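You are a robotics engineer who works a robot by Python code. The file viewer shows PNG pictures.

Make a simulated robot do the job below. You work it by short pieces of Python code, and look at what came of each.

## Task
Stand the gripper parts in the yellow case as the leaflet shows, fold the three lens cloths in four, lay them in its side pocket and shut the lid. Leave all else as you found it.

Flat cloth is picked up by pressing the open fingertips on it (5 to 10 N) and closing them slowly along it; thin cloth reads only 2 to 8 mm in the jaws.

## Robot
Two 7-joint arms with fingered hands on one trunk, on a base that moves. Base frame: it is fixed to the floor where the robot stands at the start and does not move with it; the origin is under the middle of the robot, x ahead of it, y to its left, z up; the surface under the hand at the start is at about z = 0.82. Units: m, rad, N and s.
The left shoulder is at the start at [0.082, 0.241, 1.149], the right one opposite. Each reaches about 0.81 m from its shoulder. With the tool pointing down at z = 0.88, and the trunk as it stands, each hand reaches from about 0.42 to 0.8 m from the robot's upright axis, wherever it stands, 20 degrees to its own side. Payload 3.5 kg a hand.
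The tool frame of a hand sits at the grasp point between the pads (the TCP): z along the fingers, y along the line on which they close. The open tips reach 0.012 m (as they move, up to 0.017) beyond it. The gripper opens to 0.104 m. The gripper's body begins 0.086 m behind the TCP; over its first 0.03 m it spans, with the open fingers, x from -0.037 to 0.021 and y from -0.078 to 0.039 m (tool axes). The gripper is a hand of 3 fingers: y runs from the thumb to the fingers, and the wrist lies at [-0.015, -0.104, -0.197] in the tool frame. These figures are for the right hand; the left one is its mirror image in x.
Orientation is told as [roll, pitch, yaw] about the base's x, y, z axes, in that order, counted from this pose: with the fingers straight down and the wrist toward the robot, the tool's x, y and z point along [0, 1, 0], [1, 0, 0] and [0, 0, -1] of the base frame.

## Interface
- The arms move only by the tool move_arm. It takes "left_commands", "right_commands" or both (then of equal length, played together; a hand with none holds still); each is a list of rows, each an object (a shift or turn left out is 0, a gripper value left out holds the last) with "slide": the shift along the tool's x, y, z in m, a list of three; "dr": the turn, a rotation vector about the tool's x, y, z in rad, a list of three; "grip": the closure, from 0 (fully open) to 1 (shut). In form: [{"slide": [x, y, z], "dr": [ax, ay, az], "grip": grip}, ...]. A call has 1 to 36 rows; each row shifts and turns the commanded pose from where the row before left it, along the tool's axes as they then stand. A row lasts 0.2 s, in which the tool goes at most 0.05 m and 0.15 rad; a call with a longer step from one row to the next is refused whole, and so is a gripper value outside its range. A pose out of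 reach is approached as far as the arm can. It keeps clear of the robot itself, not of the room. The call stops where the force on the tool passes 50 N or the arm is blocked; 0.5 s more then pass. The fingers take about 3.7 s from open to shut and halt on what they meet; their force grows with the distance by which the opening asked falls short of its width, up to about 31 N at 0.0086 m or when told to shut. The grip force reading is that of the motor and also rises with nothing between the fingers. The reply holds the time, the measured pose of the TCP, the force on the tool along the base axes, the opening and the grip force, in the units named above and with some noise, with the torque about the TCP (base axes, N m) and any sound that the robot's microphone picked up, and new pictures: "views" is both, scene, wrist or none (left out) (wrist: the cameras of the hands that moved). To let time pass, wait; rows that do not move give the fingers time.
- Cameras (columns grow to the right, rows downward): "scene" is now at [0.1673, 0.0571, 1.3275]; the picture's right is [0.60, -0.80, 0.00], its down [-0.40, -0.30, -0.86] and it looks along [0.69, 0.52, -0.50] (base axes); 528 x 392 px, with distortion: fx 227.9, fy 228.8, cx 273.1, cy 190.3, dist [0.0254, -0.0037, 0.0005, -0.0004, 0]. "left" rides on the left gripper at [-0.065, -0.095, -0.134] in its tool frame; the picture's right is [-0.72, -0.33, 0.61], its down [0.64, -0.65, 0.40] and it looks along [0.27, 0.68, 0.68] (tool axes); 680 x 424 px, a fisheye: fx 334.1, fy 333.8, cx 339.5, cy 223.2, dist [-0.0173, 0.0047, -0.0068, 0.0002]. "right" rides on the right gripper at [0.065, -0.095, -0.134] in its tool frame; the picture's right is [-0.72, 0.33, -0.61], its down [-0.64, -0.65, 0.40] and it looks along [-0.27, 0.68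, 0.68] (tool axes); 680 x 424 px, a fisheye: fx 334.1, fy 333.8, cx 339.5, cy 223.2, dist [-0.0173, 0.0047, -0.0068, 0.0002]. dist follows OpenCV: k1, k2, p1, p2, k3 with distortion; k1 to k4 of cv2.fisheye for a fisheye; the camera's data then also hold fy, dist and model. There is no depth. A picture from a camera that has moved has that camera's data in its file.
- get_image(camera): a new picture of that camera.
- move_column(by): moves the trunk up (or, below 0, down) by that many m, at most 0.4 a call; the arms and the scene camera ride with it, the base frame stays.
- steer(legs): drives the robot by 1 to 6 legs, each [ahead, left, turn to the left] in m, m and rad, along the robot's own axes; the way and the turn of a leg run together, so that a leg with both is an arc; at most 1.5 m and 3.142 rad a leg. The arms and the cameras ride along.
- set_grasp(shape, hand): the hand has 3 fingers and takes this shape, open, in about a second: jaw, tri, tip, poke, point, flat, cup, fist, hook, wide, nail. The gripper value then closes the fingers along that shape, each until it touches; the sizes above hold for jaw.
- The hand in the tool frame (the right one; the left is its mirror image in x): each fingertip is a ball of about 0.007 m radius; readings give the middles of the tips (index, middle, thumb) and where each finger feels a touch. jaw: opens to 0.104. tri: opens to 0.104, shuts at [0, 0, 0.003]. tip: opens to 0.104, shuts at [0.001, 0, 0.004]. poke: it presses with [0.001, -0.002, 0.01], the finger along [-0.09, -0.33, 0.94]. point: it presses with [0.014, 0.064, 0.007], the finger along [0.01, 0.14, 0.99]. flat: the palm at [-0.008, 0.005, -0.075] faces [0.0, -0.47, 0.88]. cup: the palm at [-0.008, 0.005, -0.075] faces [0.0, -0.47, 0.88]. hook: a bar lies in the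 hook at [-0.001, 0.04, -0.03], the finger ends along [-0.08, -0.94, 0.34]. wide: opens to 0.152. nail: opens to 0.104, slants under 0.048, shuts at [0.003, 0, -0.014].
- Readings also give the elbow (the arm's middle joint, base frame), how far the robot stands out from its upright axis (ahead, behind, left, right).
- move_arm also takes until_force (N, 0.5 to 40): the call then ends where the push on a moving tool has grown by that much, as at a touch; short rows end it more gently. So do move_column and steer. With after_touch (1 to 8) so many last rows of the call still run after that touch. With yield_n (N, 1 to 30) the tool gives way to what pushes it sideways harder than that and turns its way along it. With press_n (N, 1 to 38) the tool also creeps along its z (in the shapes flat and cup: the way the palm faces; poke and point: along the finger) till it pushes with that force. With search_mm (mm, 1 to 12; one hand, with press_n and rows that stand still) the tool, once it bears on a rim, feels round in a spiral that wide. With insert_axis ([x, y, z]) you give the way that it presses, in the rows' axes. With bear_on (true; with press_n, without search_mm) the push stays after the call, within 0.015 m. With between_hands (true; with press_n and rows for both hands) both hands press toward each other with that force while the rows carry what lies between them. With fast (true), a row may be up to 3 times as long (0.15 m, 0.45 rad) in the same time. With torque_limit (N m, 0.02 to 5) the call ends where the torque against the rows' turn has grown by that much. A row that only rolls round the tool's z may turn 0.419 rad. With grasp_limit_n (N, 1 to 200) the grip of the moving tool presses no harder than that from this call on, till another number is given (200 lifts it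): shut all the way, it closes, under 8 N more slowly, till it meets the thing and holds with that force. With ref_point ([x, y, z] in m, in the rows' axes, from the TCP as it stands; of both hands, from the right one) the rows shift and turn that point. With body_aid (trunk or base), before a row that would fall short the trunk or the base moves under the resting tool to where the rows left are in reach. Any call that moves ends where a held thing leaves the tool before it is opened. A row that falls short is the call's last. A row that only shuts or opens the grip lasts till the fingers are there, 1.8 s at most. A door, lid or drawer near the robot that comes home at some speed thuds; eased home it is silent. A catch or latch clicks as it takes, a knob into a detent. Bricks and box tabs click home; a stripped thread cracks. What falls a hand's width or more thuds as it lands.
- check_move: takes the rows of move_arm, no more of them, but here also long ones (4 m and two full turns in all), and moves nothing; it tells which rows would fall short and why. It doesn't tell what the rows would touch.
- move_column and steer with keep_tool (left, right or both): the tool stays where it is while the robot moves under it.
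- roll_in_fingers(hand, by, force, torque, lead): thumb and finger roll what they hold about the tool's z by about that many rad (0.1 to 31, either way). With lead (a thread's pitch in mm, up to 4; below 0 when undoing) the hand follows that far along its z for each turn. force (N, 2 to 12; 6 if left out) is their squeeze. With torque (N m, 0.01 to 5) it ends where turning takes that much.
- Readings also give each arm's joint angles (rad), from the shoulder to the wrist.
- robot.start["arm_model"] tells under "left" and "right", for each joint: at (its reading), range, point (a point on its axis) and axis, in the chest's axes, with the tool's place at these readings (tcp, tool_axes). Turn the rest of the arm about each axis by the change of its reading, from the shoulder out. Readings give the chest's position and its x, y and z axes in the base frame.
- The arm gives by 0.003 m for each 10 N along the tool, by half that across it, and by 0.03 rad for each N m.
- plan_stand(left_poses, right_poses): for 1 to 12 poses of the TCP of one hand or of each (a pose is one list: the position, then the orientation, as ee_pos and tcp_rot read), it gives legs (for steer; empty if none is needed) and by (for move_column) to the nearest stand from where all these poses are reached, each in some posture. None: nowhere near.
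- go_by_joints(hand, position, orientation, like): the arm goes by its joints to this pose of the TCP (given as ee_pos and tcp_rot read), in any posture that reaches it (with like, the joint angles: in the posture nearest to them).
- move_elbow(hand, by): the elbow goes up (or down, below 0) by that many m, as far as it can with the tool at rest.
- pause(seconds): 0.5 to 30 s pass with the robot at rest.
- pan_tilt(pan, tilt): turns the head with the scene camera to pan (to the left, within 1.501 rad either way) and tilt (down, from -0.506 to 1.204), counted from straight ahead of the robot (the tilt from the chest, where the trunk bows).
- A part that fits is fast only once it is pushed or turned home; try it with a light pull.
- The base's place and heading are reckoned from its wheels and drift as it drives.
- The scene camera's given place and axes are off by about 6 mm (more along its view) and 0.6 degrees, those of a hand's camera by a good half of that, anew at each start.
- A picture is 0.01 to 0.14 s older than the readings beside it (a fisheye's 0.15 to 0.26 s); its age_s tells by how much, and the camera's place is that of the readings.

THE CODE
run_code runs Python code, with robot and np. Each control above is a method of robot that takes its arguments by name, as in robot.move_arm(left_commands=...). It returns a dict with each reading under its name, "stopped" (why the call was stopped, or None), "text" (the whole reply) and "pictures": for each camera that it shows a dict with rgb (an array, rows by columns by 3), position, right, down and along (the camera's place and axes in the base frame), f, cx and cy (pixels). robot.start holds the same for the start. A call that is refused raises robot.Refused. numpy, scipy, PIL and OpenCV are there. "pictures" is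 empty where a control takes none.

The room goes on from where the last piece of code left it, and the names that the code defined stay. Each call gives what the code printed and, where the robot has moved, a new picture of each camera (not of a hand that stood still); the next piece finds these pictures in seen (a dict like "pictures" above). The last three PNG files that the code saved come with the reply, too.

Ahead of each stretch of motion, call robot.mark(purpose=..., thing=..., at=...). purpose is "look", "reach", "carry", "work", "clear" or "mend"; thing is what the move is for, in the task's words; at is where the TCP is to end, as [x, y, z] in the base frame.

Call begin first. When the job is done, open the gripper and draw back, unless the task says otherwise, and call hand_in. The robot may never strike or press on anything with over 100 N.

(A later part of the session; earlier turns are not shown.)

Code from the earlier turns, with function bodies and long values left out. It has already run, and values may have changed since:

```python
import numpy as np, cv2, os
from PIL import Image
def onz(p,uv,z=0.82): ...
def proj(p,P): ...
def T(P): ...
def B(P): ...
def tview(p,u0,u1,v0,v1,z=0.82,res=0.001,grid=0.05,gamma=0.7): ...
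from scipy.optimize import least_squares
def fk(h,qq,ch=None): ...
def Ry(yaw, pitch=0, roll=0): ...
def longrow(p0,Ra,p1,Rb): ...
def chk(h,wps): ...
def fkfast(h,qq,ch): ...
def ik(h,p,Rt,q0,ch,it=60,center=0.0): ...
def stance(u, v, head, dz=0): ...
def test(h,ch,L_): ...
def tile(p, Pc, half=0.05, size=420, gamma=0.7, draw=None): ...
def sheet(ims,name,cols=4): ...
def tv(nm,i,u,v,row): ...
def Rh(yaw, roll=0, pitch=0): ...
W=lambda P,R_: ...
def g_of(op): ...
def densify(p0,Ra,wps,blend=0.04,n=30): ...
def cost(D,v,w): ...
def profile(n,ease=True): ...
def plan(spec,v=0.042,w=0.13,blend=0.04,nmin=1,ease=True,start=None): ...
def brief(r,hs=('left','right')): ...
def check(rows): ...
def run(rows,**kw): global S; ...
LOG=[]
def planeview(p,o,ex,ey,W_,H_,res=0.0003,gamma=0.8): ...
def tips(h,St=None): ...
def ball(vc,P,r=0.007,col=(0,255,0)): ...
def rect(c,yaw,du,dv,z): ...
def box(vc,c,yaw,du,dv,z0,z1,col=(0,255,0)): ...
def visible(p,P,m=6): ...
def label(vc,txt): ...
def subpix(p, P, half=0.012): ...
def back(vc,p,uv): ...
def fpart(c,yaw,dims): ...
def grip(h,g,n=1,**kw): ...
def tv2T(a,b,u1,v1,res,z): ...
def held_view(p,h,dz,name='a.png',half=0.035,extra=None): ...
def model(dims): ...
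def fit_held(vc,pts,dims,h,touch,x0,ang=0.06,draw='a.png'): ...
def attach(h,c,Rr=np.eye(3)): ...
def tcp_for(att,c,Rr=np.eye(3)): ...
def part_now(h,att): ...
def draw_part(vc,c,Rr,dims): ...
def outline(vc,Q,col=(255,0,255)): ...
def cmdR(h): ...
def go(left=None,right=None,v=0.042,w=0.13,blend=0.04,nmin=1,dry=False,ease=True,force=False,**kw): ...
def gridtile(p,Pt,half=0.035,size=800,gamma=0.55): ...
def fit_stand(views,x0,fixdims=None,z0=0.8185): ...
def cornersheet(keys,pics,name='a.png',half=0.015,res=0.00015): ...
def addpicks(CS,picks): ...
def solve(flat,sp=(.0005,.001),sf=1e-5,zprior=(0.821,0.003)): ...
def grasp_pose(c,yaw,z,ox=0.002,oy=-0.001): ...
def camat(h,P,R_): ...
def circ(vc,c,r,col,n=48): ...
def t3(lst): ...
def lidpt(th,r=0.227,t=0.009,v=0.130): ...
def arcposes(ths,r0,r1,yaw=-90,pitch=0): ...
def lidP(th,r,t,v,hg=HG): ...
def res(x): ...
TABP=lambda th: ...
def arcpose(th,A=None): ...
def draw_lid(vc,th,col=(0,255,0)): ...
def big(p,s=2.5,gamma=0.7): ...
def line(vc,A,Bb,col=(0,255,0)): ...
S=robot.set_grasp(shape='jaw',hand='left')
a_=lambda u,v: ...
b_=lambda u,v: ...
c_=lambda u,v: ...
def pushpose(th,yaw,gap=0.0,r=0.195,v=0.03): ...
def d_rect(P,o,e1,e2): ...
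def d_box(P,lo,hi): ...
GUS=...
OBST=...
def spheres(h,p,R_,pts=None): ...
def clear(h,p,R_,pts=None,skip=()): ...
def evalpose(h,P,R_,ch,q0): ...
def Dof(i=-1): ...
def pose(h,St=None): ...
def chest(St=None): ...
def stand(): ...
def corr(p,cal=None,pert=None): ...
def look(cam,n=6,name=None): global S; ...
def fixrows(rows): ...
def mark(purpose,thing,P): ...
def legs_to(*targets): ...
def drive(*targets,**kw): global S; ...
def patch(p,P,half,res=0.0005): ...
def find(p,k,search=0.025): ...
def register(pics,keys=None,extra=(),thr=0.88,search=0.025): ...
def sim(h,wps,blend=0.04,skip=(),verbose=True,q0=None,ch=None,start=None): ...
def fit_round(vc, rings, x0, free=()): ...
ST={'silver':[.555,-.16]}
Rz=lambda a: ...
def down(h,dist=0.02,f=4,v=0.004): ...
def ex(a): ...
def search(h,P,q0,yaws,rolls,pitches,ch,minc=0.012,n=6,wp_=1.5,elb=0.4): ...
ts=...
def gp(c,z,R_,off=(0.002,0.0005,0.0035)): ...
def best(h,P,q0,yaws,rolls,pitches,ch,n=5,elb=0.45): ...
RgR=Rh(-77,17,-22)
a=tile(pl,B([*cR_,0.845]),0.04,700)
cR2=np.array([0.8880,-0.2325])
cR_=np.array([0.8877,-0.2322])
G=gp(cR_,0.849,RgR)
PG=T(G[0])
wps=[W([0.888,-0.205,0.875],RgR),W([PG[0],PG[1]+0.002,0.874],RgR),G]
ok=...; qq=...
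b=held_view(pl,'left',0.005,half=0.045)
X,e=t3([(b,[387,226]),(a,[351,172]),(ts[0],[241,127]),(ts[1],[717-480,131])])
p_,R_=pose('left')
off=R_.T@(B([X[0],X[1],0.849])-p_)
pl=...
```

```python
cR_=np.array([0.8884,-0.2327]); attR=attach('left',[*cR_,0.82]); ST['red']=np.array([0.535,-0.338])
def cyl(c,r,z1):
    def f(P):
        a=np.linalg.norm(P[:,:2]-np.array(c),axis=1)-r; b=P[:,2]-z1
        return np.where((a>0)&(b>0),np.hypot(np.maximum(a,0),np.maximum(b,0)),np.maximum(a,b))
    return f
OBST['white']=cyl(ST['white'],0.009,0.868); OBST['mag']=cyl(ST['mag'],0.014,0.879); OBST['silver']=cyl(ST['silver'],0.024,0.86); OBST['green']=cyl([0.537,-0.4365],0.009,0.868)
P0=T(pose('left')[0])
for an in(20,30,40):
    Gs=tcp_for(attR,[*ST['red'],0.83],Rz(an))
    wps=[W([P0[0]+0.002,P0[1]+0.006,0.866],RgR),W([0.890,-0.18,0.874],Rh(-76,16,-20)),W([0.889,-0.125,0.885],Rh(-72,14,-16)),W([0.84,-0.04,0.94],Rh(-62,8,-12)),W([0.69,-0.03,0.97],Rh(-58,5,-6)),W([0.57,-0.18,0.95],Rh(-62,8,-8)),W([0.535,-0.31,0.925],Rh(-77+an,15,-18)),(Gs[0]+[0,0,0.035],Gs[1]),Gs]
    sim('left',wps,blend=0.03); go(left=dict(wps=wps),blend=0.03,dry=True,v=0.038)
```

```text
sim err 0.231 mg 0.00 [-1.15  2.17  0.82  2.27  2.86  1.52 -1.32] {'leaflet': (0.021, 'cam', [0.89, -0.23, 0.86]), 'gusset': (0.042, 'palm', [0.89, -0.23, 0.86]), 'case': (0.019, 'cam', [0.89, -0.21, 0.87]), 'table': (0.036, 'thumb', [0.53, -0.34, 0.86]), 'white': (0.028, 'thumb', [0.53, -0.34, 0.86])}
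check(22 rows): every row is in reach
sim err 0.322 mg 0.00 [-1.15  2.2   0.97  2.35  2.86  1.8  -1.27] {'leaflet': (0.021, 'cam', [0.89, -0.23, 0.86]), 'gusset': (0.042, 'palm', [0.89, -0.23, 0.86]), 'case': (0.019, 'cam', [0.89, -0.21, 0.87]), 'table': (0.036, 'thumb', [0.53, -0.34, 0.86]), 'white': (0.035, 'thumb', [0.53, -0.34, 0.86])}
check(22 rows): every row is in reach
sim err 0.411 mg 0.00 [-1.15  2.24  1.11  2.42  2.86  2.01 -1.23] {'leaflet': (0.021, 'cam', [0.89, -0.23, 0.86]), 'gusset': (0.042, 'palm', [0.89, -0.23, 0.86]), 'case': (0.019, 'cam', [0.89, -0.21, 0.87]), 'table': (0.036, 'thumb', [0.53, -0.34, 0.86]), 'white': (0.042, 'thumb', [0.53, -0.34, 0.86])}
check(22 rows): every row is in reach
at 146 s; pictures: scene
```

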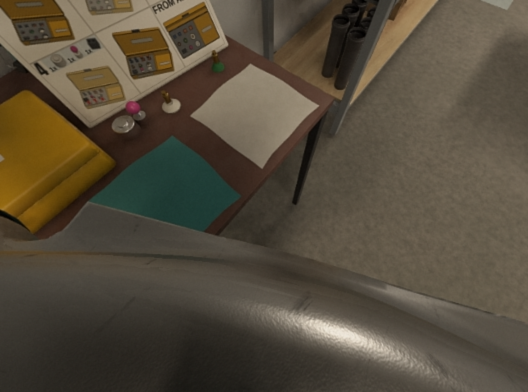

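```python
an=25
Gs=tcp_for(attR,[*ST['red'],0.83],Rz(an))
wps=[W([P0[0]+0.002,P0[1]+0.006,0.866],RgR),W([0.890,-0.18,0.874],Rh(-76,16,-20)),W([0.889,-0.125,0.885],Rh(-72,14,-16)),W([0.84,-0.04,0.94],Rh(-62,8,-10)),W([0.69,-0.03,0.97],Rh(-58,3,-5)),W([0.57,-0.18,0.95],Rh(-62,5,-6)),W([0.535,-0.31,0.925],Rh(-77+an,13,-16)),(Gs[0]+[0,0,0.035],Gs[1]),Gs]
rows,poses=plan({'left':dict(wps=wps)},0.038,0.13,0.03); r=robot.check_move(left_commands=fixrows(rows)['left']); print(r)
qq=np.array(S['left_joint angles'])
rows,poses=plan({'left':dict(wps=wps)},0.01,0.04,0.03)
for i,(p_,R_) in enumerate(poses['left']):
    qq,err,mg,pts=ik('left',p_,R_,qq,chest(),center=0.0)
    if i%6==0: print(T(p_).round(3),qq.round(2),round(err,4),T(pts[3]).round(2),clear('left',p_,R_,pts))
```

```text
{'stopped': None, 'text': 'every row is in reach\nleft fingertips at the last pose, as now bent (base frame): [[0.626, -0.121, 0.86], [0.633, -0.107, 0.866], [0.608, -0.105, 0.854]]', 'every row is in reach': '', 'left fingertips at the last pose, as now bent (base frame)': [[0.626, -0.121, 0.86], [0.633, -0.107, 0.866], [0.608, -0.105, 0.854]], 'pictures': {}}
[ 0.885 -0.229  0.857] [ 1.08  1.17 -1.1   0.6   2.63 -0.54 -1.6 ] 0.0002 [0.56 0.04 1.08] (0.018, 'cam', 'case')
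[ 0.89  -0.175  0.875] [ 1.04  1.33 -1.14  0.72  2.64 -0.57 -1.52] 0.0001 [0.56 0.08 1.1 ] (0.028, 'cam', 'case')
[ 0.884 -0.118  0.891] [ 1.    1.51 -1.2   0.9   2.62 -0.55 -1.36] 0.0 [0.56 0.12 1.13] (0.051, 'cam', 'case')
[ 0.859 -0.072  0.919] [ 0.96  1.73 -1.22  1.15  2.55 -0.5  -1.13] 0.0001 [0.54 0.17 1.17] (0.077, 'finger', 'wall')
[ 0.819 -0.039  0.944] [ 0.89  1.94 -1.23  1.4   2.54 -0.45 -0.95] 0.0 [0.52 0.2  1.22] (0.073, 'palm', 'leaflet')
[ 0.761 -0.035  0.956] [ 0.81  2.12 -1.23  1.69  2.54 -0.33 -0.82] 0.0002 [0.49 0.21 1.27] (0.056, 'finger', 'leaflet')
[ 0.702 -0.033  0.967] [ 0.74  2.29 -1.23  1.94  2.56 -0.23 -0.72] 0.0001 [0.46 0.22 1.31] (0.056, 'finger', 'leaflet')
[ 0.658 -0.07   0.965] [ 0.54  2.36 -1.1   2.13  2.58 -0.04 -0.62] 0.0 [0.45 0.18 1.34] (0.046, 'finger', 'leaflet')
[ 0.621 -0.117  0.958] [ 0.28  2.43 -0.91  2.27  2.67  0.17 -0.56] 0.0 [0.46 0.13 1.37] (0.058, 'thumb', 'case')
[ 0.584 -0.163  0.952] [ 0.05  2.52 -0.69  2.36  2.81  0.35 -0.53] 0.0 [0.46 0.07 1.38] (0.069, 'thumb', 'case')
[ 0.56  -0.216  0.943] [-0.24  2.57 -0.44  2.41  2.86  0.6  -0.38] 0.0447 [ 0.48 -0.    1.37] (0.067, 'thumb', 'mag')
[ 0.545 -0.273  0.932] [-0.41  2.57 -0.18  2.42  2.86  0.87 -0.43] 0.1225 [ 0.49 -0.04  1.35] (0.067, 'thumb', 'mag')
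[ 0.533 -0.325  0.91 ] [-1.15  2.02  1.07  2.46  2.86  1.67 -1.48] 0.2913 [0.57 0.   1.18] (0.048, 'thumb', 'white')
[ 0.531 -0.338  0.862] [-1.15  2.18  0.91  2.32  2.86  1.67 -1.31] 0.2734 [ 0.56 -0.04  1.18] (0.032, 'thumb', 'white')
at 146 s; pictures: scene
```

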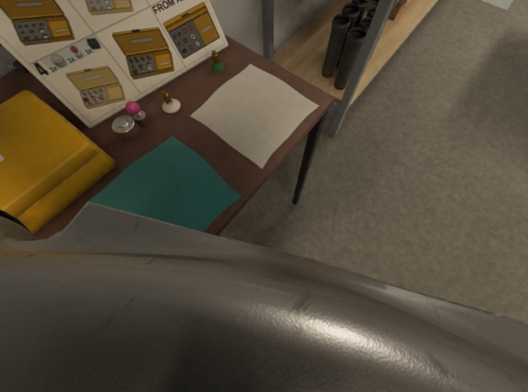

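```python
mark('carry','red suction cup',T(Gs[0])-[0,0,.01])
r=go(left=dict(wps=wps),blend=0.03,v=0.038)
pl=look('left'); ps=look('scene'); c=part_now('left',attR)[0]
a=tile(pl,B(c+[0,0,.024]),0.04,800); b=tile(ps,B(c+[0,0,.024]),0.04,800)
for v_ in(a,b):
    line(v_,B(c),B(c+[0,0,0.0467]),(0,255,0))
sheet([label(a,'l'),label(b,'s')],'a.png',2); print(c,S.get('left_touch'))
```

```text
check(22 rows): every row is in reach
t 152.9 stopped: stopped in row 21 (left hand): the arm was blocked (forearm on something outside); the commanded pose is now the measured one
left T [ 0.5438 -0.3052  0.9246] rpy [ 14.1 -16.9 -52.2] F [1.1, -0.2, 0.3] op 0.0067 gf 4.4 q [ 0.54  0.88 -0.4   2.28  0.15 -1.66  0.8 ]
  > left_touch: [[-0.0029, 0.0058, 0.0045], [0.0069, 0.0062, 0.0023], [-0.0001, -0.0075, 0.0046]]
  > left joints allow a turn about the tool's z of: [4.189, -2.269]
  > the left forearm leant on something, up to 53 N
  > hardest press of base, trunk or arm so far: 49 N
  > stops so far: 1
  > stopped in row 21 (left hand): the arm was blocked (forearm on something outside); the commanded pose is now the measured one
[ 0.5452 -0.3035  0.8924] [[-0.003, 0.0044, 0.0046], [0.007, 0.0063, 0.0014], [0.0004, -0.0089, 0.0047]]
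at 153 s; hardest press of base, trunk or arm so far: 49 N; pictures: scene, left, a.png
```

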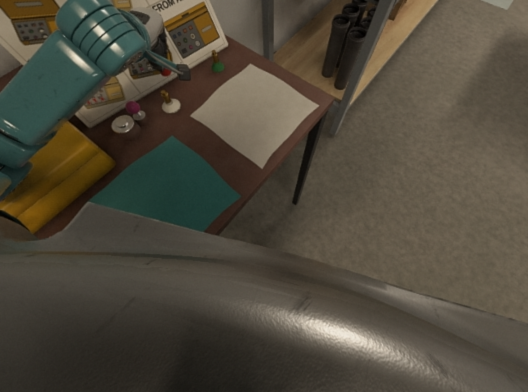

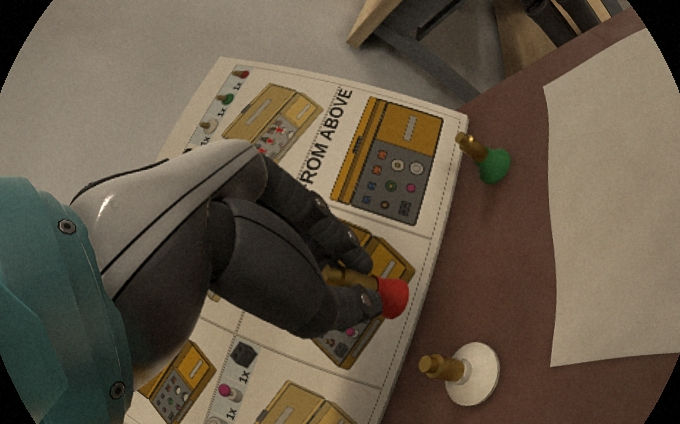

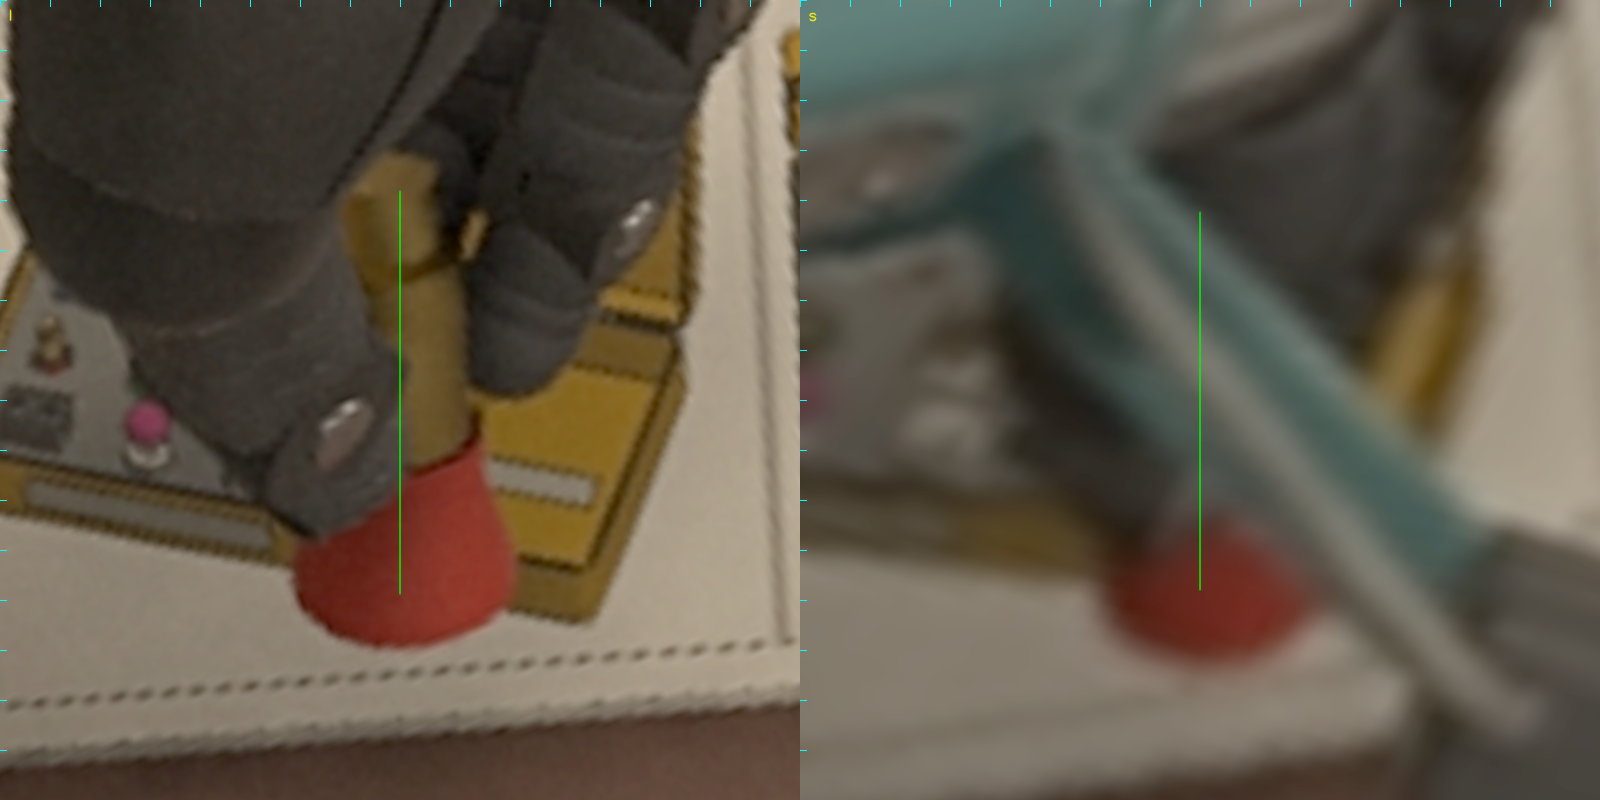

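```python
print(S['text'])
print(T(np.array(S['left_elbow'])))
qq=np.array(S['left_joint angles']); p_,R_,pts=fkfast('left',qq,chest())[:3]; print(T(np.array(pts)).round(3)); print(clear('left',*pose('left'),pts))
Image.fromarray(big(ps,3)['rgb']).save('a.png')
```

```text
time_s: 153.4
left_ee_pos: [0.6176, -0.0761, 0.9245]
left_tcp_rot: [0.246, -0.293, -0.522]
left_ft_force: [1.2, -0.5, 0.4]
left_mean force: [1.18, -0.23, 0.37]
left_moment: [0.06, 0.19, 0.0]
left_opening: 0.009
left_grasp_force: 3.3
left_shape: jaw
left_fingertips: [[-0.006, 0.0089, 0.0037], [0.0111, 0.0115, 0.0043], [0.0, -0.0158, 0.003]]
left_touch: [[-0.003, 0.0044, 0.0046], [0.007, 0.0063, 0.0014], [0.0004, -0.0089, 0.0047]]
left_joint angles: [0.543, 0.878, -0.4, 2.278, 0.152, -1.658, 0.803]
left_elbow: [0.458, 0.231, 0.974]
right_ee_pos: [0.1737, -0.6883, 1.0017]
right_tcp_rot: [0.0, 0.0, -0.641]
right_ft_force: [0.0, 0.2, -0.4]
right_mean force: [-0.1, 0.35, -0.21]
right_moment: [-0.05, -0.01, -0.01]
right_opening: 0.0405
right_grasp_force: 0.0
right_shape: jaw
right_fingertips: [[0.0057, 0.0273, 0.004], [-0.0107, 0.0269, 0.004], [0.0008, -0.0281, 0.0036]]
right_joint angles: [1.803, 1.075, -1.501, 1.443, -1.719, 1.07, -2.876]
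right_elbow: [-0.161, -0.503, 1.164]
trunk travel left (down, up): [-0.249, 0.505]
robot x, y, heading: [0.0034, 0.0279, -0.775]
stands out: [0.68, 0.24, 0.54, 0.55]
chest position: [0.0489, -0.0194, 1.155]
chest axes: [[0.704, -0.6891, -0.172], [0.6995, 0.7146, -0.0001], [0.1229, -0.1203, 0.9851]]
head pan, tilt: [0.251, 1.201]
hardest press of base, trunk or arm so far: 49 N
stops so far: 1
[0.5117 0.0355 0.974 ]
[[ 0.206  0.013  1.152]
 [ 0.267  0.04   1.152]
 [ 0.339  0.048  1.098]
 [ 0.512  0.04   0.973]
 [ 0.497 -0.049  1.   ]
 [ 0.422 -0.202  1.081]
 [ 0.457 -0.23   1.049]]
(0.009, 'elbow', 'case')
at 153 s; hardest press of base, trunk or arm so far: 49 N; pictures: a.png
```

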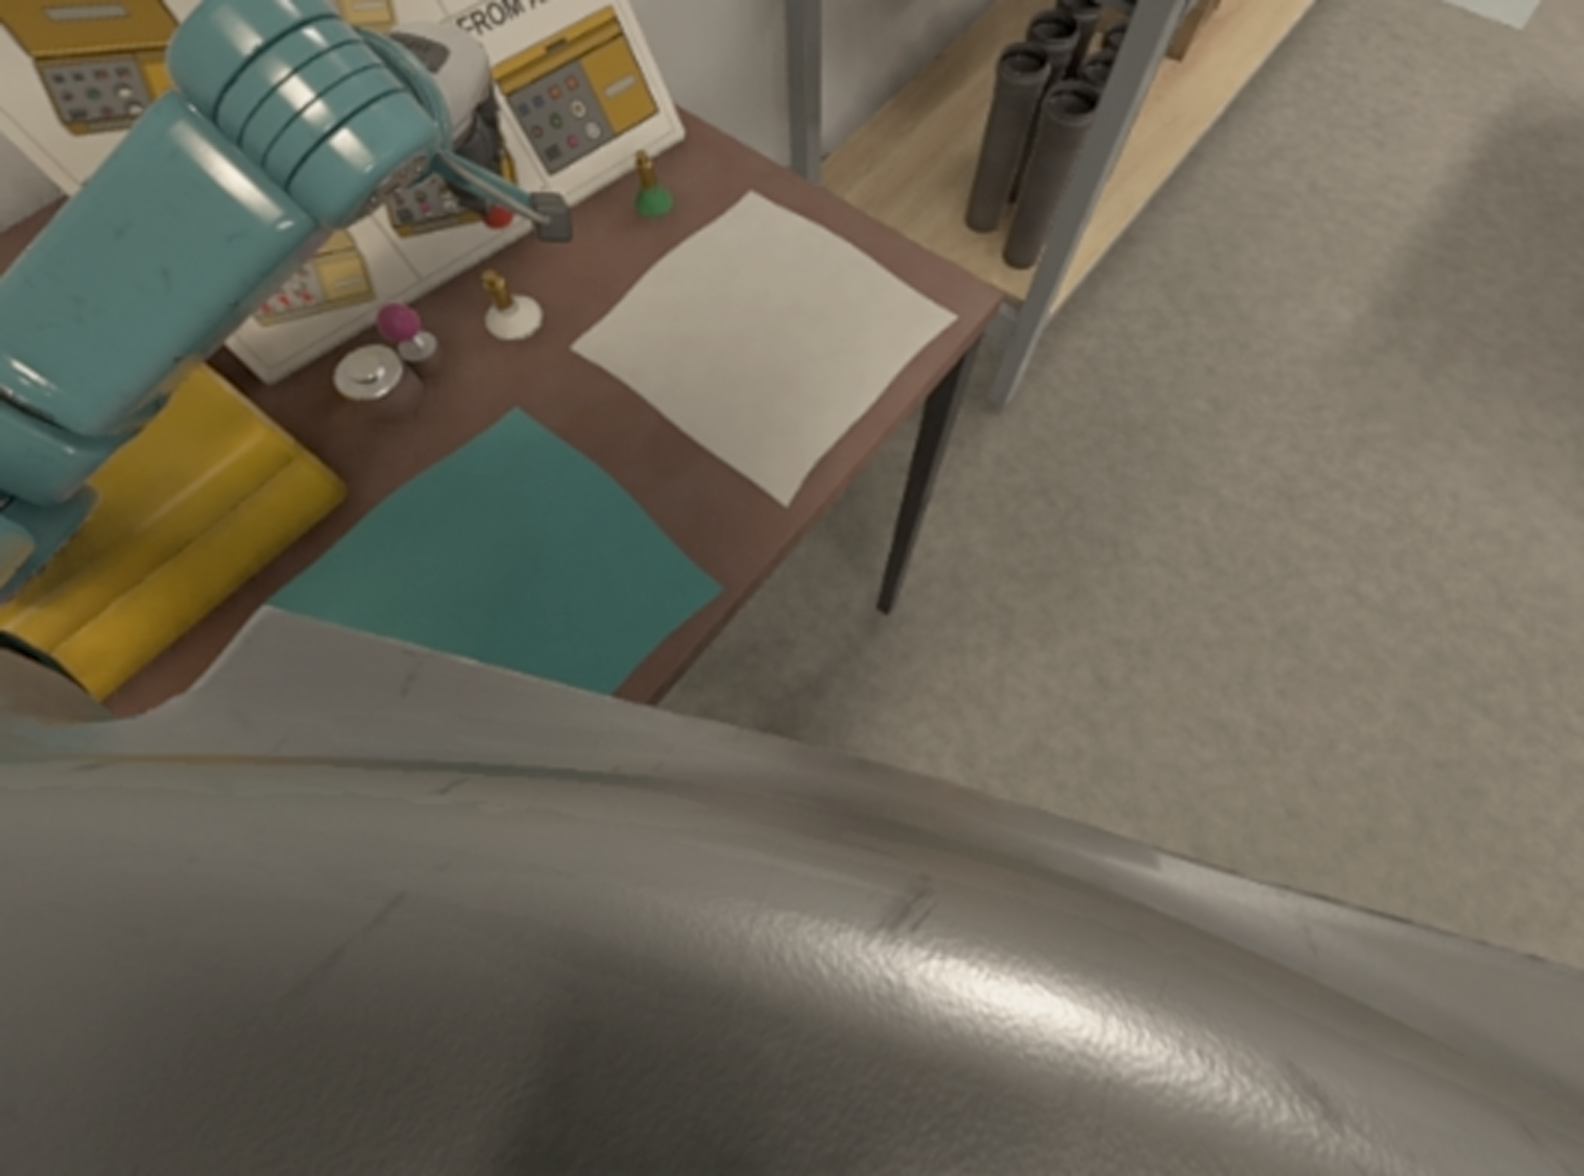

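```python
mark('mend','red suction cup',T(pose('left')[0]))
S=robot.move_elbow(hand='left',by=0.2); brief(S,('left',)); print(T(np.array(S['left_elbow'])))
pl=look('left'); c=part_now('left',attR)[0]
a=tile(pl,B(c+[0,0,.024]),0.04,800)
sheet([label(a,'l')],'a.png',1)
```

```text
t 156.0 stopped: None
left T [ 0.5438 -0.3051  0.9242] rpy [ 14.1 -16.9 -52.4] F [1.5, 0.1, 0.9] op 0.0086 gf 3.7 q [ 2.    1.17 -2.15  2.28  0.44 -1.41  1.56]
  > left_touch: [[-0.0031, 0.0044, 0.0036], [0.0071, 0.0063, 0.002], [0.0003, -0.0088, 0.0051]]
  > hardest press of base, trunk or arm so far: 49 N
  > stops so far: 1
[0.5678 0.0141 1.172 ]
at 157 s; hardest press of base, trunk or arm so far: 49 N; pictures: scene, a.png
```

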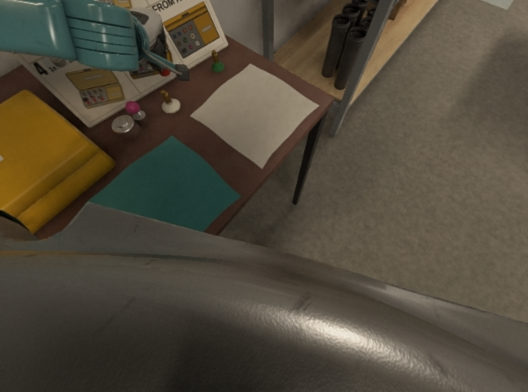

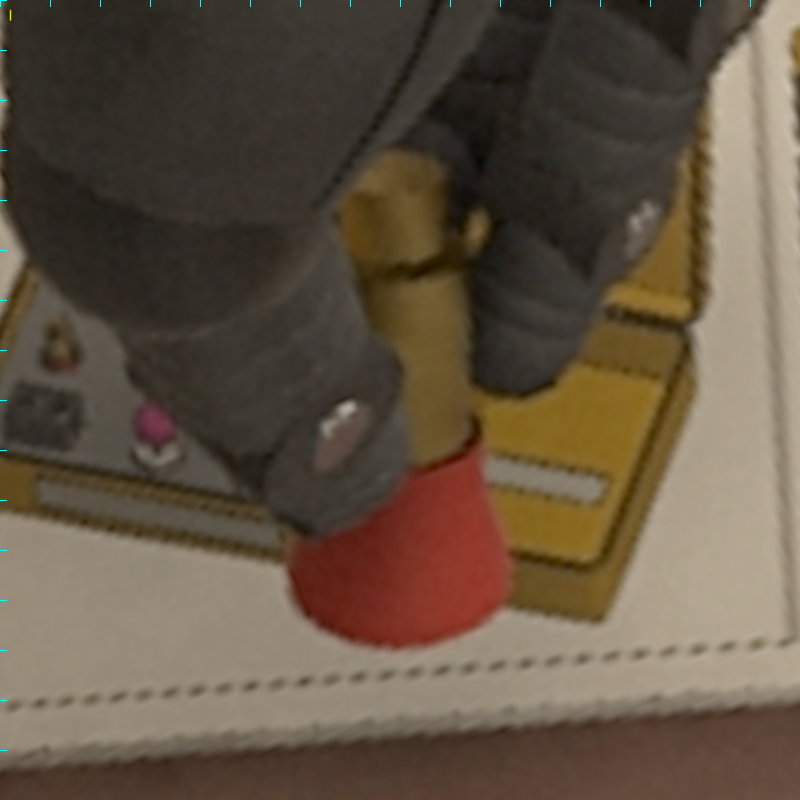

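```python
Rs=Rh(-52,15.5,-19.5); Gs=(B([*ST['red'],0.826])-Rs@attR[0],Rs); print(T(Gs[0]))
mark('carry','red suction cup',T(Gs[0])-[0,0,.006])
r=go(left=dict(wps=[(Gs[0]+[0,0,0.035],Rs),Gs]),blend=0.02,v=0.025); print(T(np.array(S['left_elbow'])))
pl=look('left'); ps=look('scene'); c=part_now('left',attR)[0]
a=tile(pl,B(c+[0,0,.024]),0.04,800); b=tile(ps,B(c+[0,0,.024]),0.04,800)
for v_ in(a,b): circ(v_,B([c[0],c[1],0.826]),0.0113) if False else None
sheet([label(a,'l'),label(b,'s')],'a.png',2); print(c,S.get('left_touch'))
```

```text
[ 0.5323 -0.3388  0.8581]
check(5 rows): every row is in reach
t 157.9 stopped: None
left T [ 0.5322 -0.3388  0.8576] rpy [ 15.3 -19.5 -51.8] F [1.4, -0.6, 0.9] op 0.0086 gf 3.5 q [ 1.79  0.95 -2.17  2.1   0.27 -1.44  1.77]
  > left_touch: [[-0.0034, 0.0049, 0.0038], [0.0063, 0.0062, 0.002], [0.0001, -0.0087, 0.0045]]
  > left joints allow a turn about the tool's z of: [1.222, -1.571]
  > hardest press of base, trunk or arm so far: 49 N
  > stops so far: 1
[ 0.5555 -0.0513  1.145 ]
[ 0.5346 -0.3381  0.8258] [[-0.0028, 0.0053, 0.0031], [0.007, 0.0063, 0.0021], [-0.0008, -0.0085, 0.0051]]
at 158 s; hardest press of base, trunk or arm so far: 49 N; pictures: scene, left, a.png
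```

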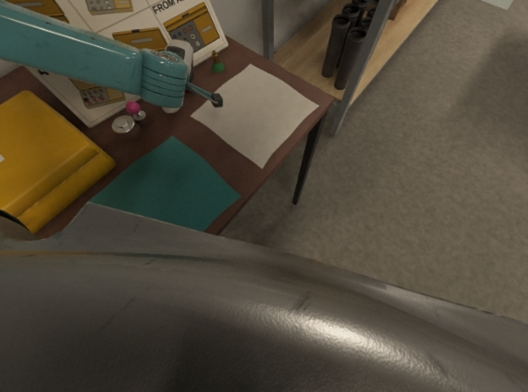

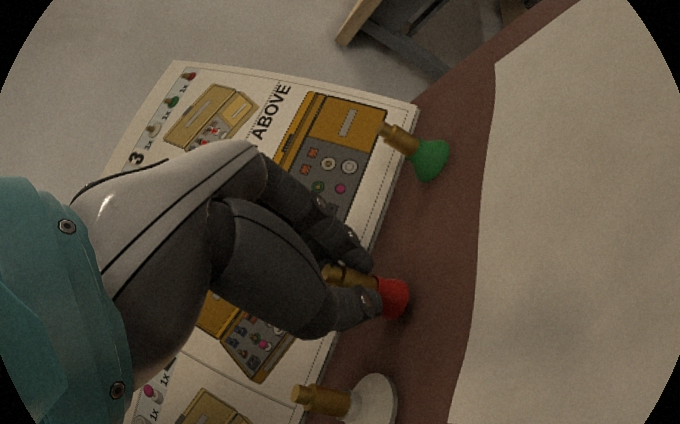

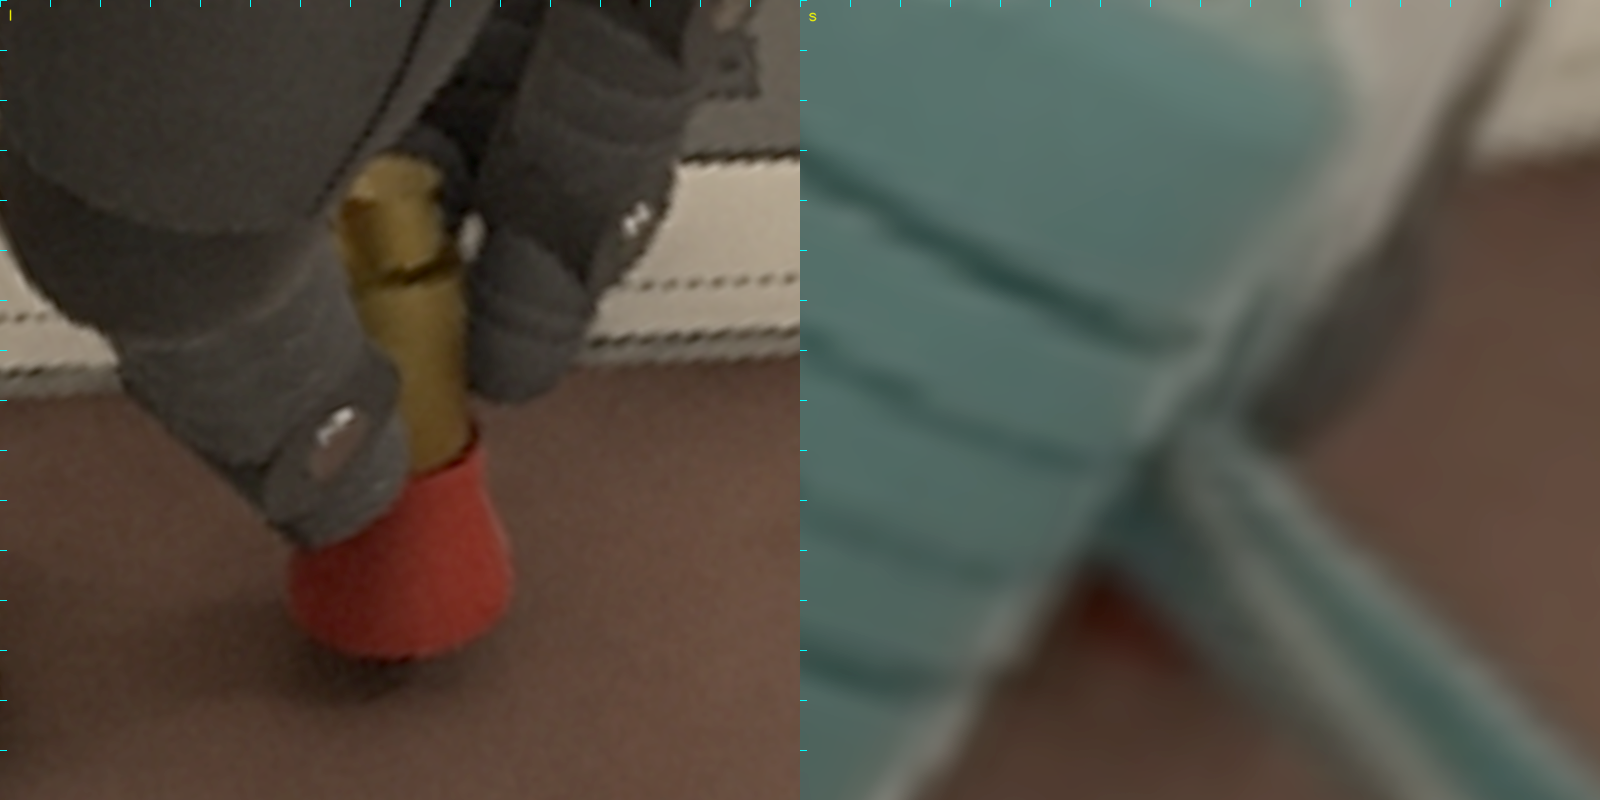

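```python
down('left',0.0062,f=3,v=0.004)
mark('clear','red suction cup',T(pose('left')[0]))
grip('left',g_of(0.032))
pl=look('left'); a=tile(pl,B([*ST['red'],0.845]),0.05,700); sheet([label(a,'r')],'a.png',1)
```

```text
check(2 rows): every row is in reach
t 159.1 stopped: None
left T [ 0.5324 -0.3389  0.8525] rpy [ 15.3 -19.5 -51.8] F [1.3, -0.3, 1.7] op 0.0088 gf 4.0 q [ 1.77  0.94 -2.17  2.09  0.26 -1.44  1.78]
  > left_touch: [[-0.003, 0.0052, 0.0039], [0.0068, 0.006, 0.0018], [0.0, -0.009, 0.0054]]
  > left joints allow a turn about the tool's z of: [1.047, -1.571]
  > hardest press of base, trunk or arm so far: 49 N
  > stops so far: 1
t 160.5 stopped: None
left T [ 0.5321 -0.3387  0.852 ] rpy [ 15.3 -19.5 -51.8] F [0.7, -0.2, 0.7] op 0.0311 gf 0.1 q [ 1.77  0.94 -2.17  2.09  0.26 -1.44  1.78]
  > left_mean force: [1.01, -0.29, 1.25]
  > right_mean force: [-0.19, 0.38, 0.04]
  > left joints allow a turn about the tool's z of: [1.047, -1.571]
  > hardest press of base, trunk or arm so far: 49 N
  > stops so far: 1
at 161 s; hardest press of base, trunk or arm so far: 49 N; pictures: scene, left, a.png
```

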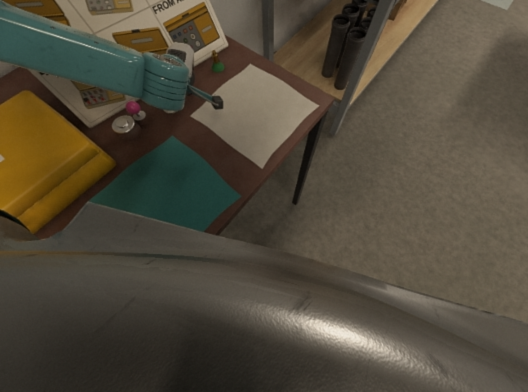

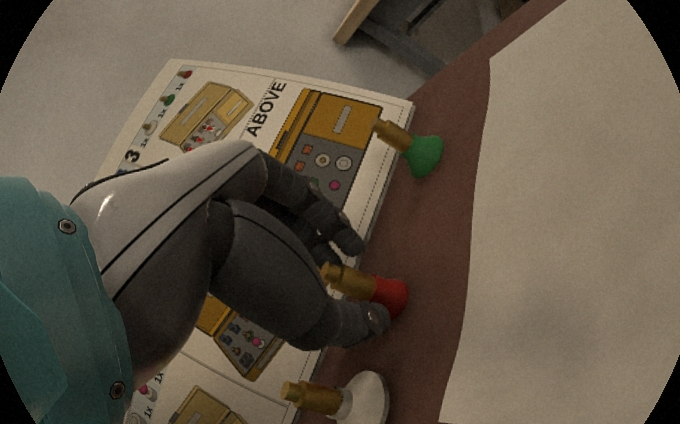

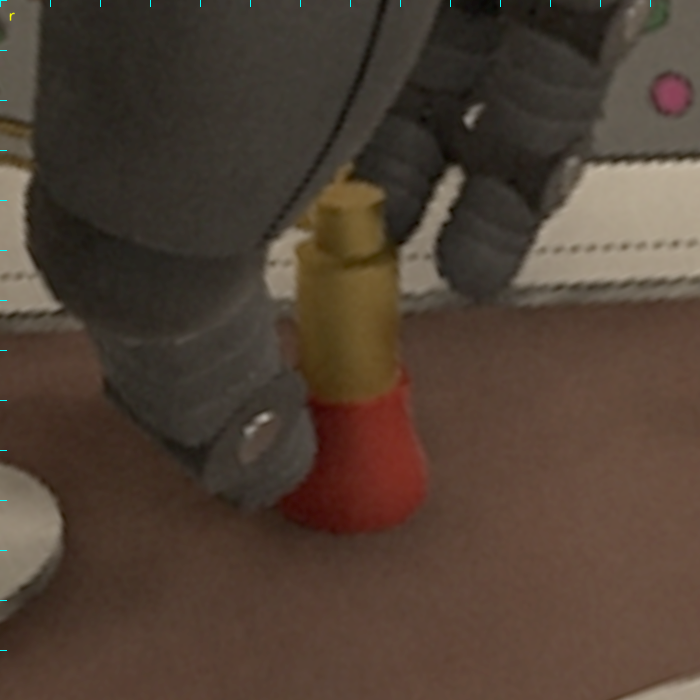

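```python
ST['red']=T(onz(a,[350,197],0.8668))[:2]; print(ST)
print([ (p['name'], T(p['position']).round(3).tolist()) for p in map(corr,LOG[44:])])
L={p['name']:p for p in LOG}
names=[n for n in L if n[0]=='l' and int(n[1:])>=44 and T(corr(L[n])['position'])[0]>0.7]; print(names)
vs=[corr(L[n]) for n in('l35',names[0],names[-3],names[-1])]
tb=[label(tile(p,B([0.879,-0.371,0.84]),0.04,480,0.55),p['name']) for p in vs]; to=[label(tile(p,B([0.88,-0.48,0.85]),0.045,480,0.55),p['name']) for p in vs]
sheet(tb+to,'a.png',4)
```

```text
{'silver': array([ 0.5555, -0.161 ]), 'mag': array([ 0.555, -0.2  ]), 'white': array([ 0.5381, -0.2737]), 'red': array([ 0.5382, -0.339 ])}
[('l44', [0.767, -0.073, 1.004]), ('l45', [0.765, -0.072, 0.966]), ('l46', [0.765, -0.072, 0.966]), ('l47', [0.42, -0.2, 0.972]), ('l48', [0.421, -0.201, 0.967]), ('l49', [0.766, -0.072, 0.949]), ('l50', [0.761, -0.124, 0.917]), ('l51', [0.761, -0.124, 0.918]), ('l52', [0.395, -0.261, 1.007]), ('s53', [0.083, -0.11, 1.278]), ('l54', [0.395, -0.261, 1.007]), ('l55', [0.379, -0.295, 0.933]), ('s56', [0.083, -0.11, 1.279]), ('l57', [0.379, -0.295, 0.927])]
['l44', 'l45', 'l46', 'l49', 'l50', 'l51']
at 161 s; hardest press of base, trunk or arm so far: 49 N; pictures: a.png
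```

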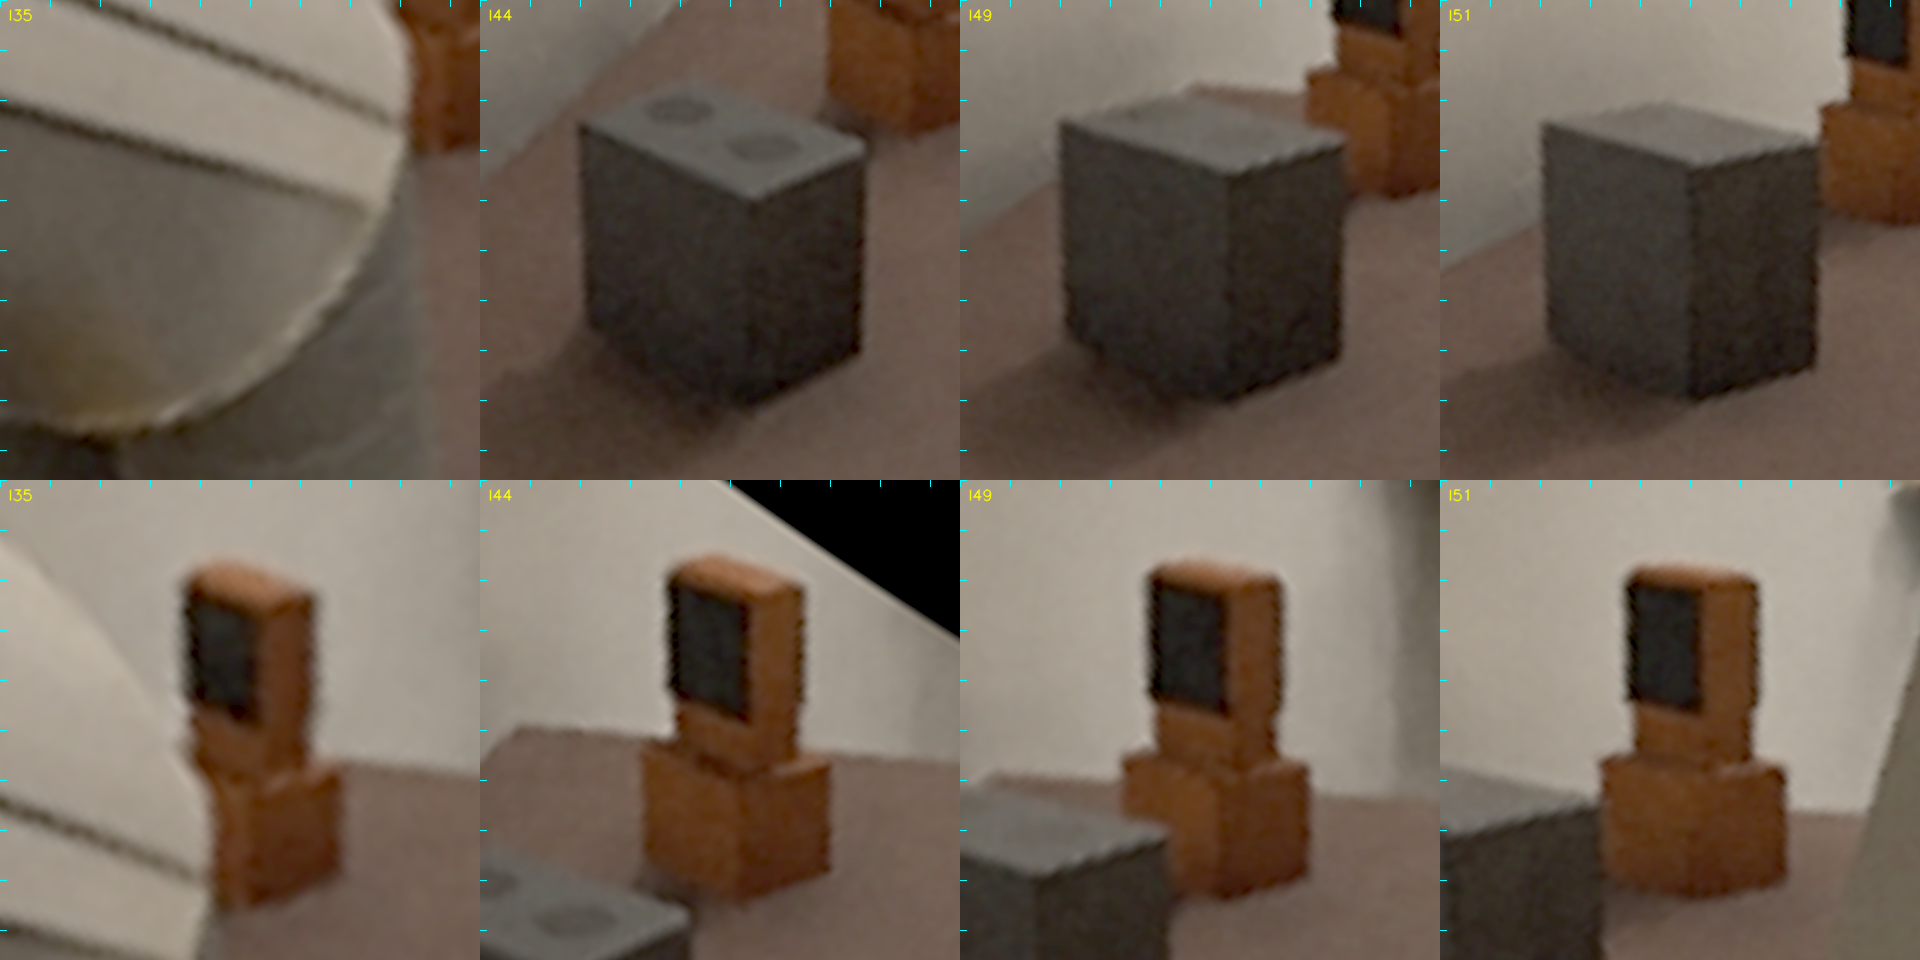

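```python
def off(d,dx,dy=0): return {k:np.array(v,float)-[dx,dy] for k,v in d.items()}
vB=[(tb[1],off(dict(m_br=(580,124),m_bl=(753,199),m_fl=(866,146),b_br=(587,326),b_bl=(748,411),b_fl=(862,349)),480),3),
    (tb[2],off(dict(m_br=(1060,121),m_bl=(1231,174),m_fl=(1344,138),b_br=(1066,335),b_bl=(1227,405),b_fl=(1341,357)),960),3),
    (tb[3],off(dict(m_br=(1541,123),m_bl=(1694,166),m_fl=(1820,143),b_br=(1548,349),b_bl=(1692,405),b_fl=(1817,367)),1440),3)]
def fit_box(views,x0,z0=0.82,dims=None):
    def res(x):
        d=dims or x[3:]; M=model((d[0],d[1],d[0],d[1],d[2],d[2])); r=[]
        for vc,pts,sg in views:
            for k,uv in pts.items(): r+=list((proj(vc,B(np.array([x[0],x[1],z0])+Rz(x[2])@M[k]))-uv)/sg)
        return np.array(r)
    s=least_squares(res,x0,x_scale=[.001,.001,1]+[.001]*(len(x0)-3)); print(s.x,'res',np.abs(s.fun).max().round(1)); return s.x
xK=fit_box(vB,[0.879,-0.371,65,0.027,0.04,0.038])
vO=[(to[1],off(dict(m_br=(642,749),m_bl=(746,778),m_fl=(829,758),b_bl=(746,901),b_fl=(830,868)),480,480),3),
    (to[2],off(dict(m_br=(1123,760),m_bl=(1224,781),m_fl=(1308,764),b_bl=(1226,900),b_fl=(1309,877)),960,480),3),
    (to[3],off(dict(m_br=(1602,760),m_bl=(1694,772),m_fl=(1786,768),b_bl=(1697,898),b_fl=(1787,880)),1440,480),3)]
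xO=fit_box(vO,[0.88,-0.48,58],dims=(0.023,0.029,0.0225))
print(GUS[[0,-1]],GUS.min(0),GUS.max(0),len(GUS)); print(robot.start['arm_model']['right'])
```

```text
[ 0.8792 -0.372  65.6578  0.027   0.0392  0.0384] res 3.4
[ 0.8778 -0.4824 58.7013] res 3.9
[[ 0.6226 -0.1886  0.827 ]
 [ 0.7332 -0.4583  1.0579]] [ 0.5827 -0.4657  0.8269] [ 0.8102 -0.1886  1.0579] 448
{'at': [2.24973, 0.00698, -1.40691, 1.78128, -1.67813, 1.75824, -1.39033], 'range': [[-1.15192, 2.96706], [-0.40143, 2.56563], [-2.56563, 2.56563], [0.03491, 2.51327], [-2.86234, 2.86234], [-2.00713, 2.00713], [-3.00197, 3.00197]], 'point': [[0.02, -0.1735, 0.0], [0.02, -0.2405, 0.0], [0.0904, -0.2412, 0.0568], [0.2519, -0.2143, 0.1932], [0.2503, -0.1225, 0.2113], [0.2015, 0.0604, 0.2108], [0.2418, 0.0605, 0.1734]], 'axis': [[0.0, -1.0, 0.0], [0.628, 0.0, -0.7782], [0.7782, -0.0071, 0.6279], [-0.6204, -0.1632, 0.7671], [-0.2576, 0.9663, -0.0028], [-0.67, -0.1807, -0.7201], [0.7321, 0.0004, -0.6812]], 'slides': [False, False, False, False, False, False, False], 'tcp': [0.3388, 0.0756, 0.0348], 'tool_axes': [[-0.0011, 1.0, -0.0006], [0.9846, 0.0012, 0.1747], [0.1747, -0.0004, -0.9846]]}
at 161 s; hardest press of base, trunk or arm so far: 49 N; pictures: none, as the robot has not moved
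```

```python
def elbows(h,P,R_,ch,q0,n=24):
    # all postures round the elbow circle that keep within the joint ranges
    out=[]; rg=np.array(robot.start['arm_model'][h]['range']); rs=np.random.RandomState(0)
    for k in range(n):
        q=np.clip(np.array(q0)+rs.randn(7)*[.9,.5,.9,.1,.5,.2,.5],rg[:,0]+.05,rg[:,1]-.05)
        qq,err,mg,pts=ik(h,B(P),R_,q,ch,center=0.0)
        if err<1e-3 and qq[5]*q0[5]>0: out.append((round(float(pts[3][2]),3),clear(h,B(P),R_,pts,skip=('table',)),round(float(mg),2),qq.round(2)))
    return sorted(out,key=lambda x:x[0])
qU=np.array([1.2,1.2,-1.4,0.9,2.0,-0.7,0.0])
cK=xK[:2]; cO2=xO[:2]
for st in[(0.12,-0.78,60),(0.12,-0.78,75),(0.12,-0.78,90),(0.17,-0.785,75),(0.17,-0.785,60)]:
    ch=stance(*st); print(st,T(fkfast('right',qU,ch)[2][1]).round(3))
    for ro,pi in[(0,0),(0,-10),(0,-20),(0,-30),(-10,-10),(10,-10),(-10,-20),(10,-20)]:
        qq,err,mg,cl=evalpose('right',[*cK,0.846],Rh(65.7,ro,pi),ch,qU)
        if err<2e-3: print('   ',ro,pi,qq.round(2),round(mg,2),cl)
```

```text
(0.12, -0.78, 60) [ 0.37  -0.828  1.149]
    0 -10 [ 1.46  0.56 -1.28  0.29  1.84 -0.65 -0.66] 0.25 (-0.009, 'cam', 'gusset')
    0 -20 [ 1.34  0.77 -1.28  0.69  1.83 -0.4  -0.53] 0.65 (-0.01, 'cam', 'gusset')
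    0 -30 [ 1.15  0.81 -1.04  0.81  1.93 -0.24 -0.75] 0.77 (0.001, 'cam', 'gusset')
    -10 -10 [ 1.49  0.7  -1.53  0.68  1.45 -0.5  -0.1 ] 0.64 (-0.013, 'cam', 'gusset')
    -10 -20 [ 1.45  0.82 -1.6   0.89  1.13 -0.27  0.31] 0.85 (-0.022, 'cam', 'gusset')
(0.12, -0.78, 75) [ 0.374 -0.762  1.149]
    0 0 [ 1.41  1.07 -1.38  0.67  1.77 -0.76 -0.36] 0.64 (0.011, 'cam', 'gusset')
    0 -10 [ 1.31  1.21 -1.39  0.92  1.81 -0.49 -0.29] 0.89 (-0.009, 'cam', 'gusset')
    0 -20 [ 1.15  1.29 -1.32  1.06  1.93 -0.23 -0.39] 0.93 (-0.01, 'cam', 'gusset')
    0 -30 [ 0.57  1.22 -0.58  1.11  1.96 -0.15 -0.65] 0.9 (0.001, 'cam', 'gusset')
    -10 -10 [ 1.41  1.24 -1.55  1.09  1.28 -0.45  0.2 ] 1.01 (-0.013, 'cam', 'gusset')
    10 -10 [ 1.23  1.12 -1.19  0.66  2.14 -0.68 -0.65] 0.62 (0.016, 'cam', 'gusset')
    -10 -20 [ 1.26  1.31 -1.47  1.21  0.79 -0.25  0.71] 1.09 (-0.022, 'cam', 'gusset')
    10 -20 [ 1.01  1.2  -1.04  0.83  2.38 -0.48 -0.87] 0.48 (0.014, 'cam', 'gusset')
(0.12, -0.78, 90) [ 0.361 -0.697  1.149]
    0 0 [ 1.16  1.53 -1.42  0.89  2.11 -0.62 -0.44] 0.75 (0.011, 'cam', 'gusset')
    0 -10 [ 1.15  1.63 -1.56  1.06  2.45 -0.32 -0.67] 0.41 (-0.009, 'cam', 'gusset')
    0 -20 [ 2.09  1.74 -2.4   1.16  2.62 -0.18 -0.99] 0.17 (-0.01, 'cam', 'gusset')
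    0 -30 [ 1.72  1.71 -2.28  1.2   1.27  0.32  0.52] 0.29 (0.001, 'cam', 'gusset')
    -10 -10 [ 1.18  1.66 -1.55  1.23  1.46 -0.26  0.2 ] 0.91 (-0.013, 'cam', 'gusset')
    -10 -20 [ 1.85  1.74 -2.2   1.32  0.54 -0.13  1.04] 0.37 (-0.022, 'cam', 'gusset')
(0.17, -0.785, 75) [ 0.424 -0.767  1.149]
    0 0 [ 1.44  1.2  -1.5   1.07  1.55 -0.68  0.04] 1.04 (0.011, 'cam', 'gusset')
    0 -10 [ 1.37  1.3  -1.52  1.24  1.42 -0.43  0.21] 1.05 (-0.009, 'cam', 'gusset')
    0 -20 [ 1.23  1.37 -1.46  1.34  0.97 -0.2   0.65] 1.1 (-0.01, 'cam', 'gusset')
    0 -30 [ 0.38  1.25 -0.46  1.38  0.55 -0.16  0.79] 1.13 (0.001, 'cam', 'gusset')
    -10 -10 [ 1.42  1.3  -1.58  1.35  0.93 -0.53  0.6 ] 0.99 (-0.013, 'cam', 'gusset')
    10 -10 [ 1.24  1.28 -1.34  1.08  1.95 -0.48 -0.27] 0.91 (0.016, 'cam', 'gusset')
    -10 -20 [ 1.22  1.35 -1.45  1.45  0.43 -0.41  1.08] 1.07 (-0.022, 'cam', 'gusset')
    10 -20 [ 1.02  1.33 -1.2   1.19  2.2  -0.25 -0.54] 0.66 (0.014, 'cam', 'gusset')
(0.17, -0.785, 60) [ 0.42  -0.833  1.149]
    0 0 [ 1.52  0.64 -1.47  0.61  1.61 -0.76 -0.18] 0.58 (0.011, 'cam', 'gusset')
    0 -10 [ 1.47  0.8  -1.52  0.91  1.49 -0.52  0.02] 0.87 (-0.009, 'cam', 'gusset')
    0 -20 [ 1.42  0.9  -1.56  1.07  1.26 -0.28  0.28] 1.0 (-0.01, 'cam', 'gusset')
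    0 -30 [ 1.17  0.93 -1.25  1.14  0.74 -0.16  0.62] 1.1 (0.001, 'cam', 'gusset')
    -10 -10 [ 1.52  0.81 -1.63  1.04  1.07 -0.54  0.42] 0.93 (-0.013, 'cam', 'gusset')
    10 -10 [ 1.4   0.75 -1.33  0.7   1.86 -0.62 -0.38] 0.67 (0.016, 'cam', 'gusset')
    -10 -20 [ 1.4   0.89 -1.53  1.18  0.63 -0.43  0.78] 1.04 (-0.022, 'cam', 'gusset')
    10 -20 [ 1.28  0.85 -1.25  0.89  1.91 -0.41 -0.46] 0.85 (0.014, 'cam', 'gusset')
at 161 s; hardest press of base, trunk or arm so far: 49 N; pictures: none, as the robot has not moved
```

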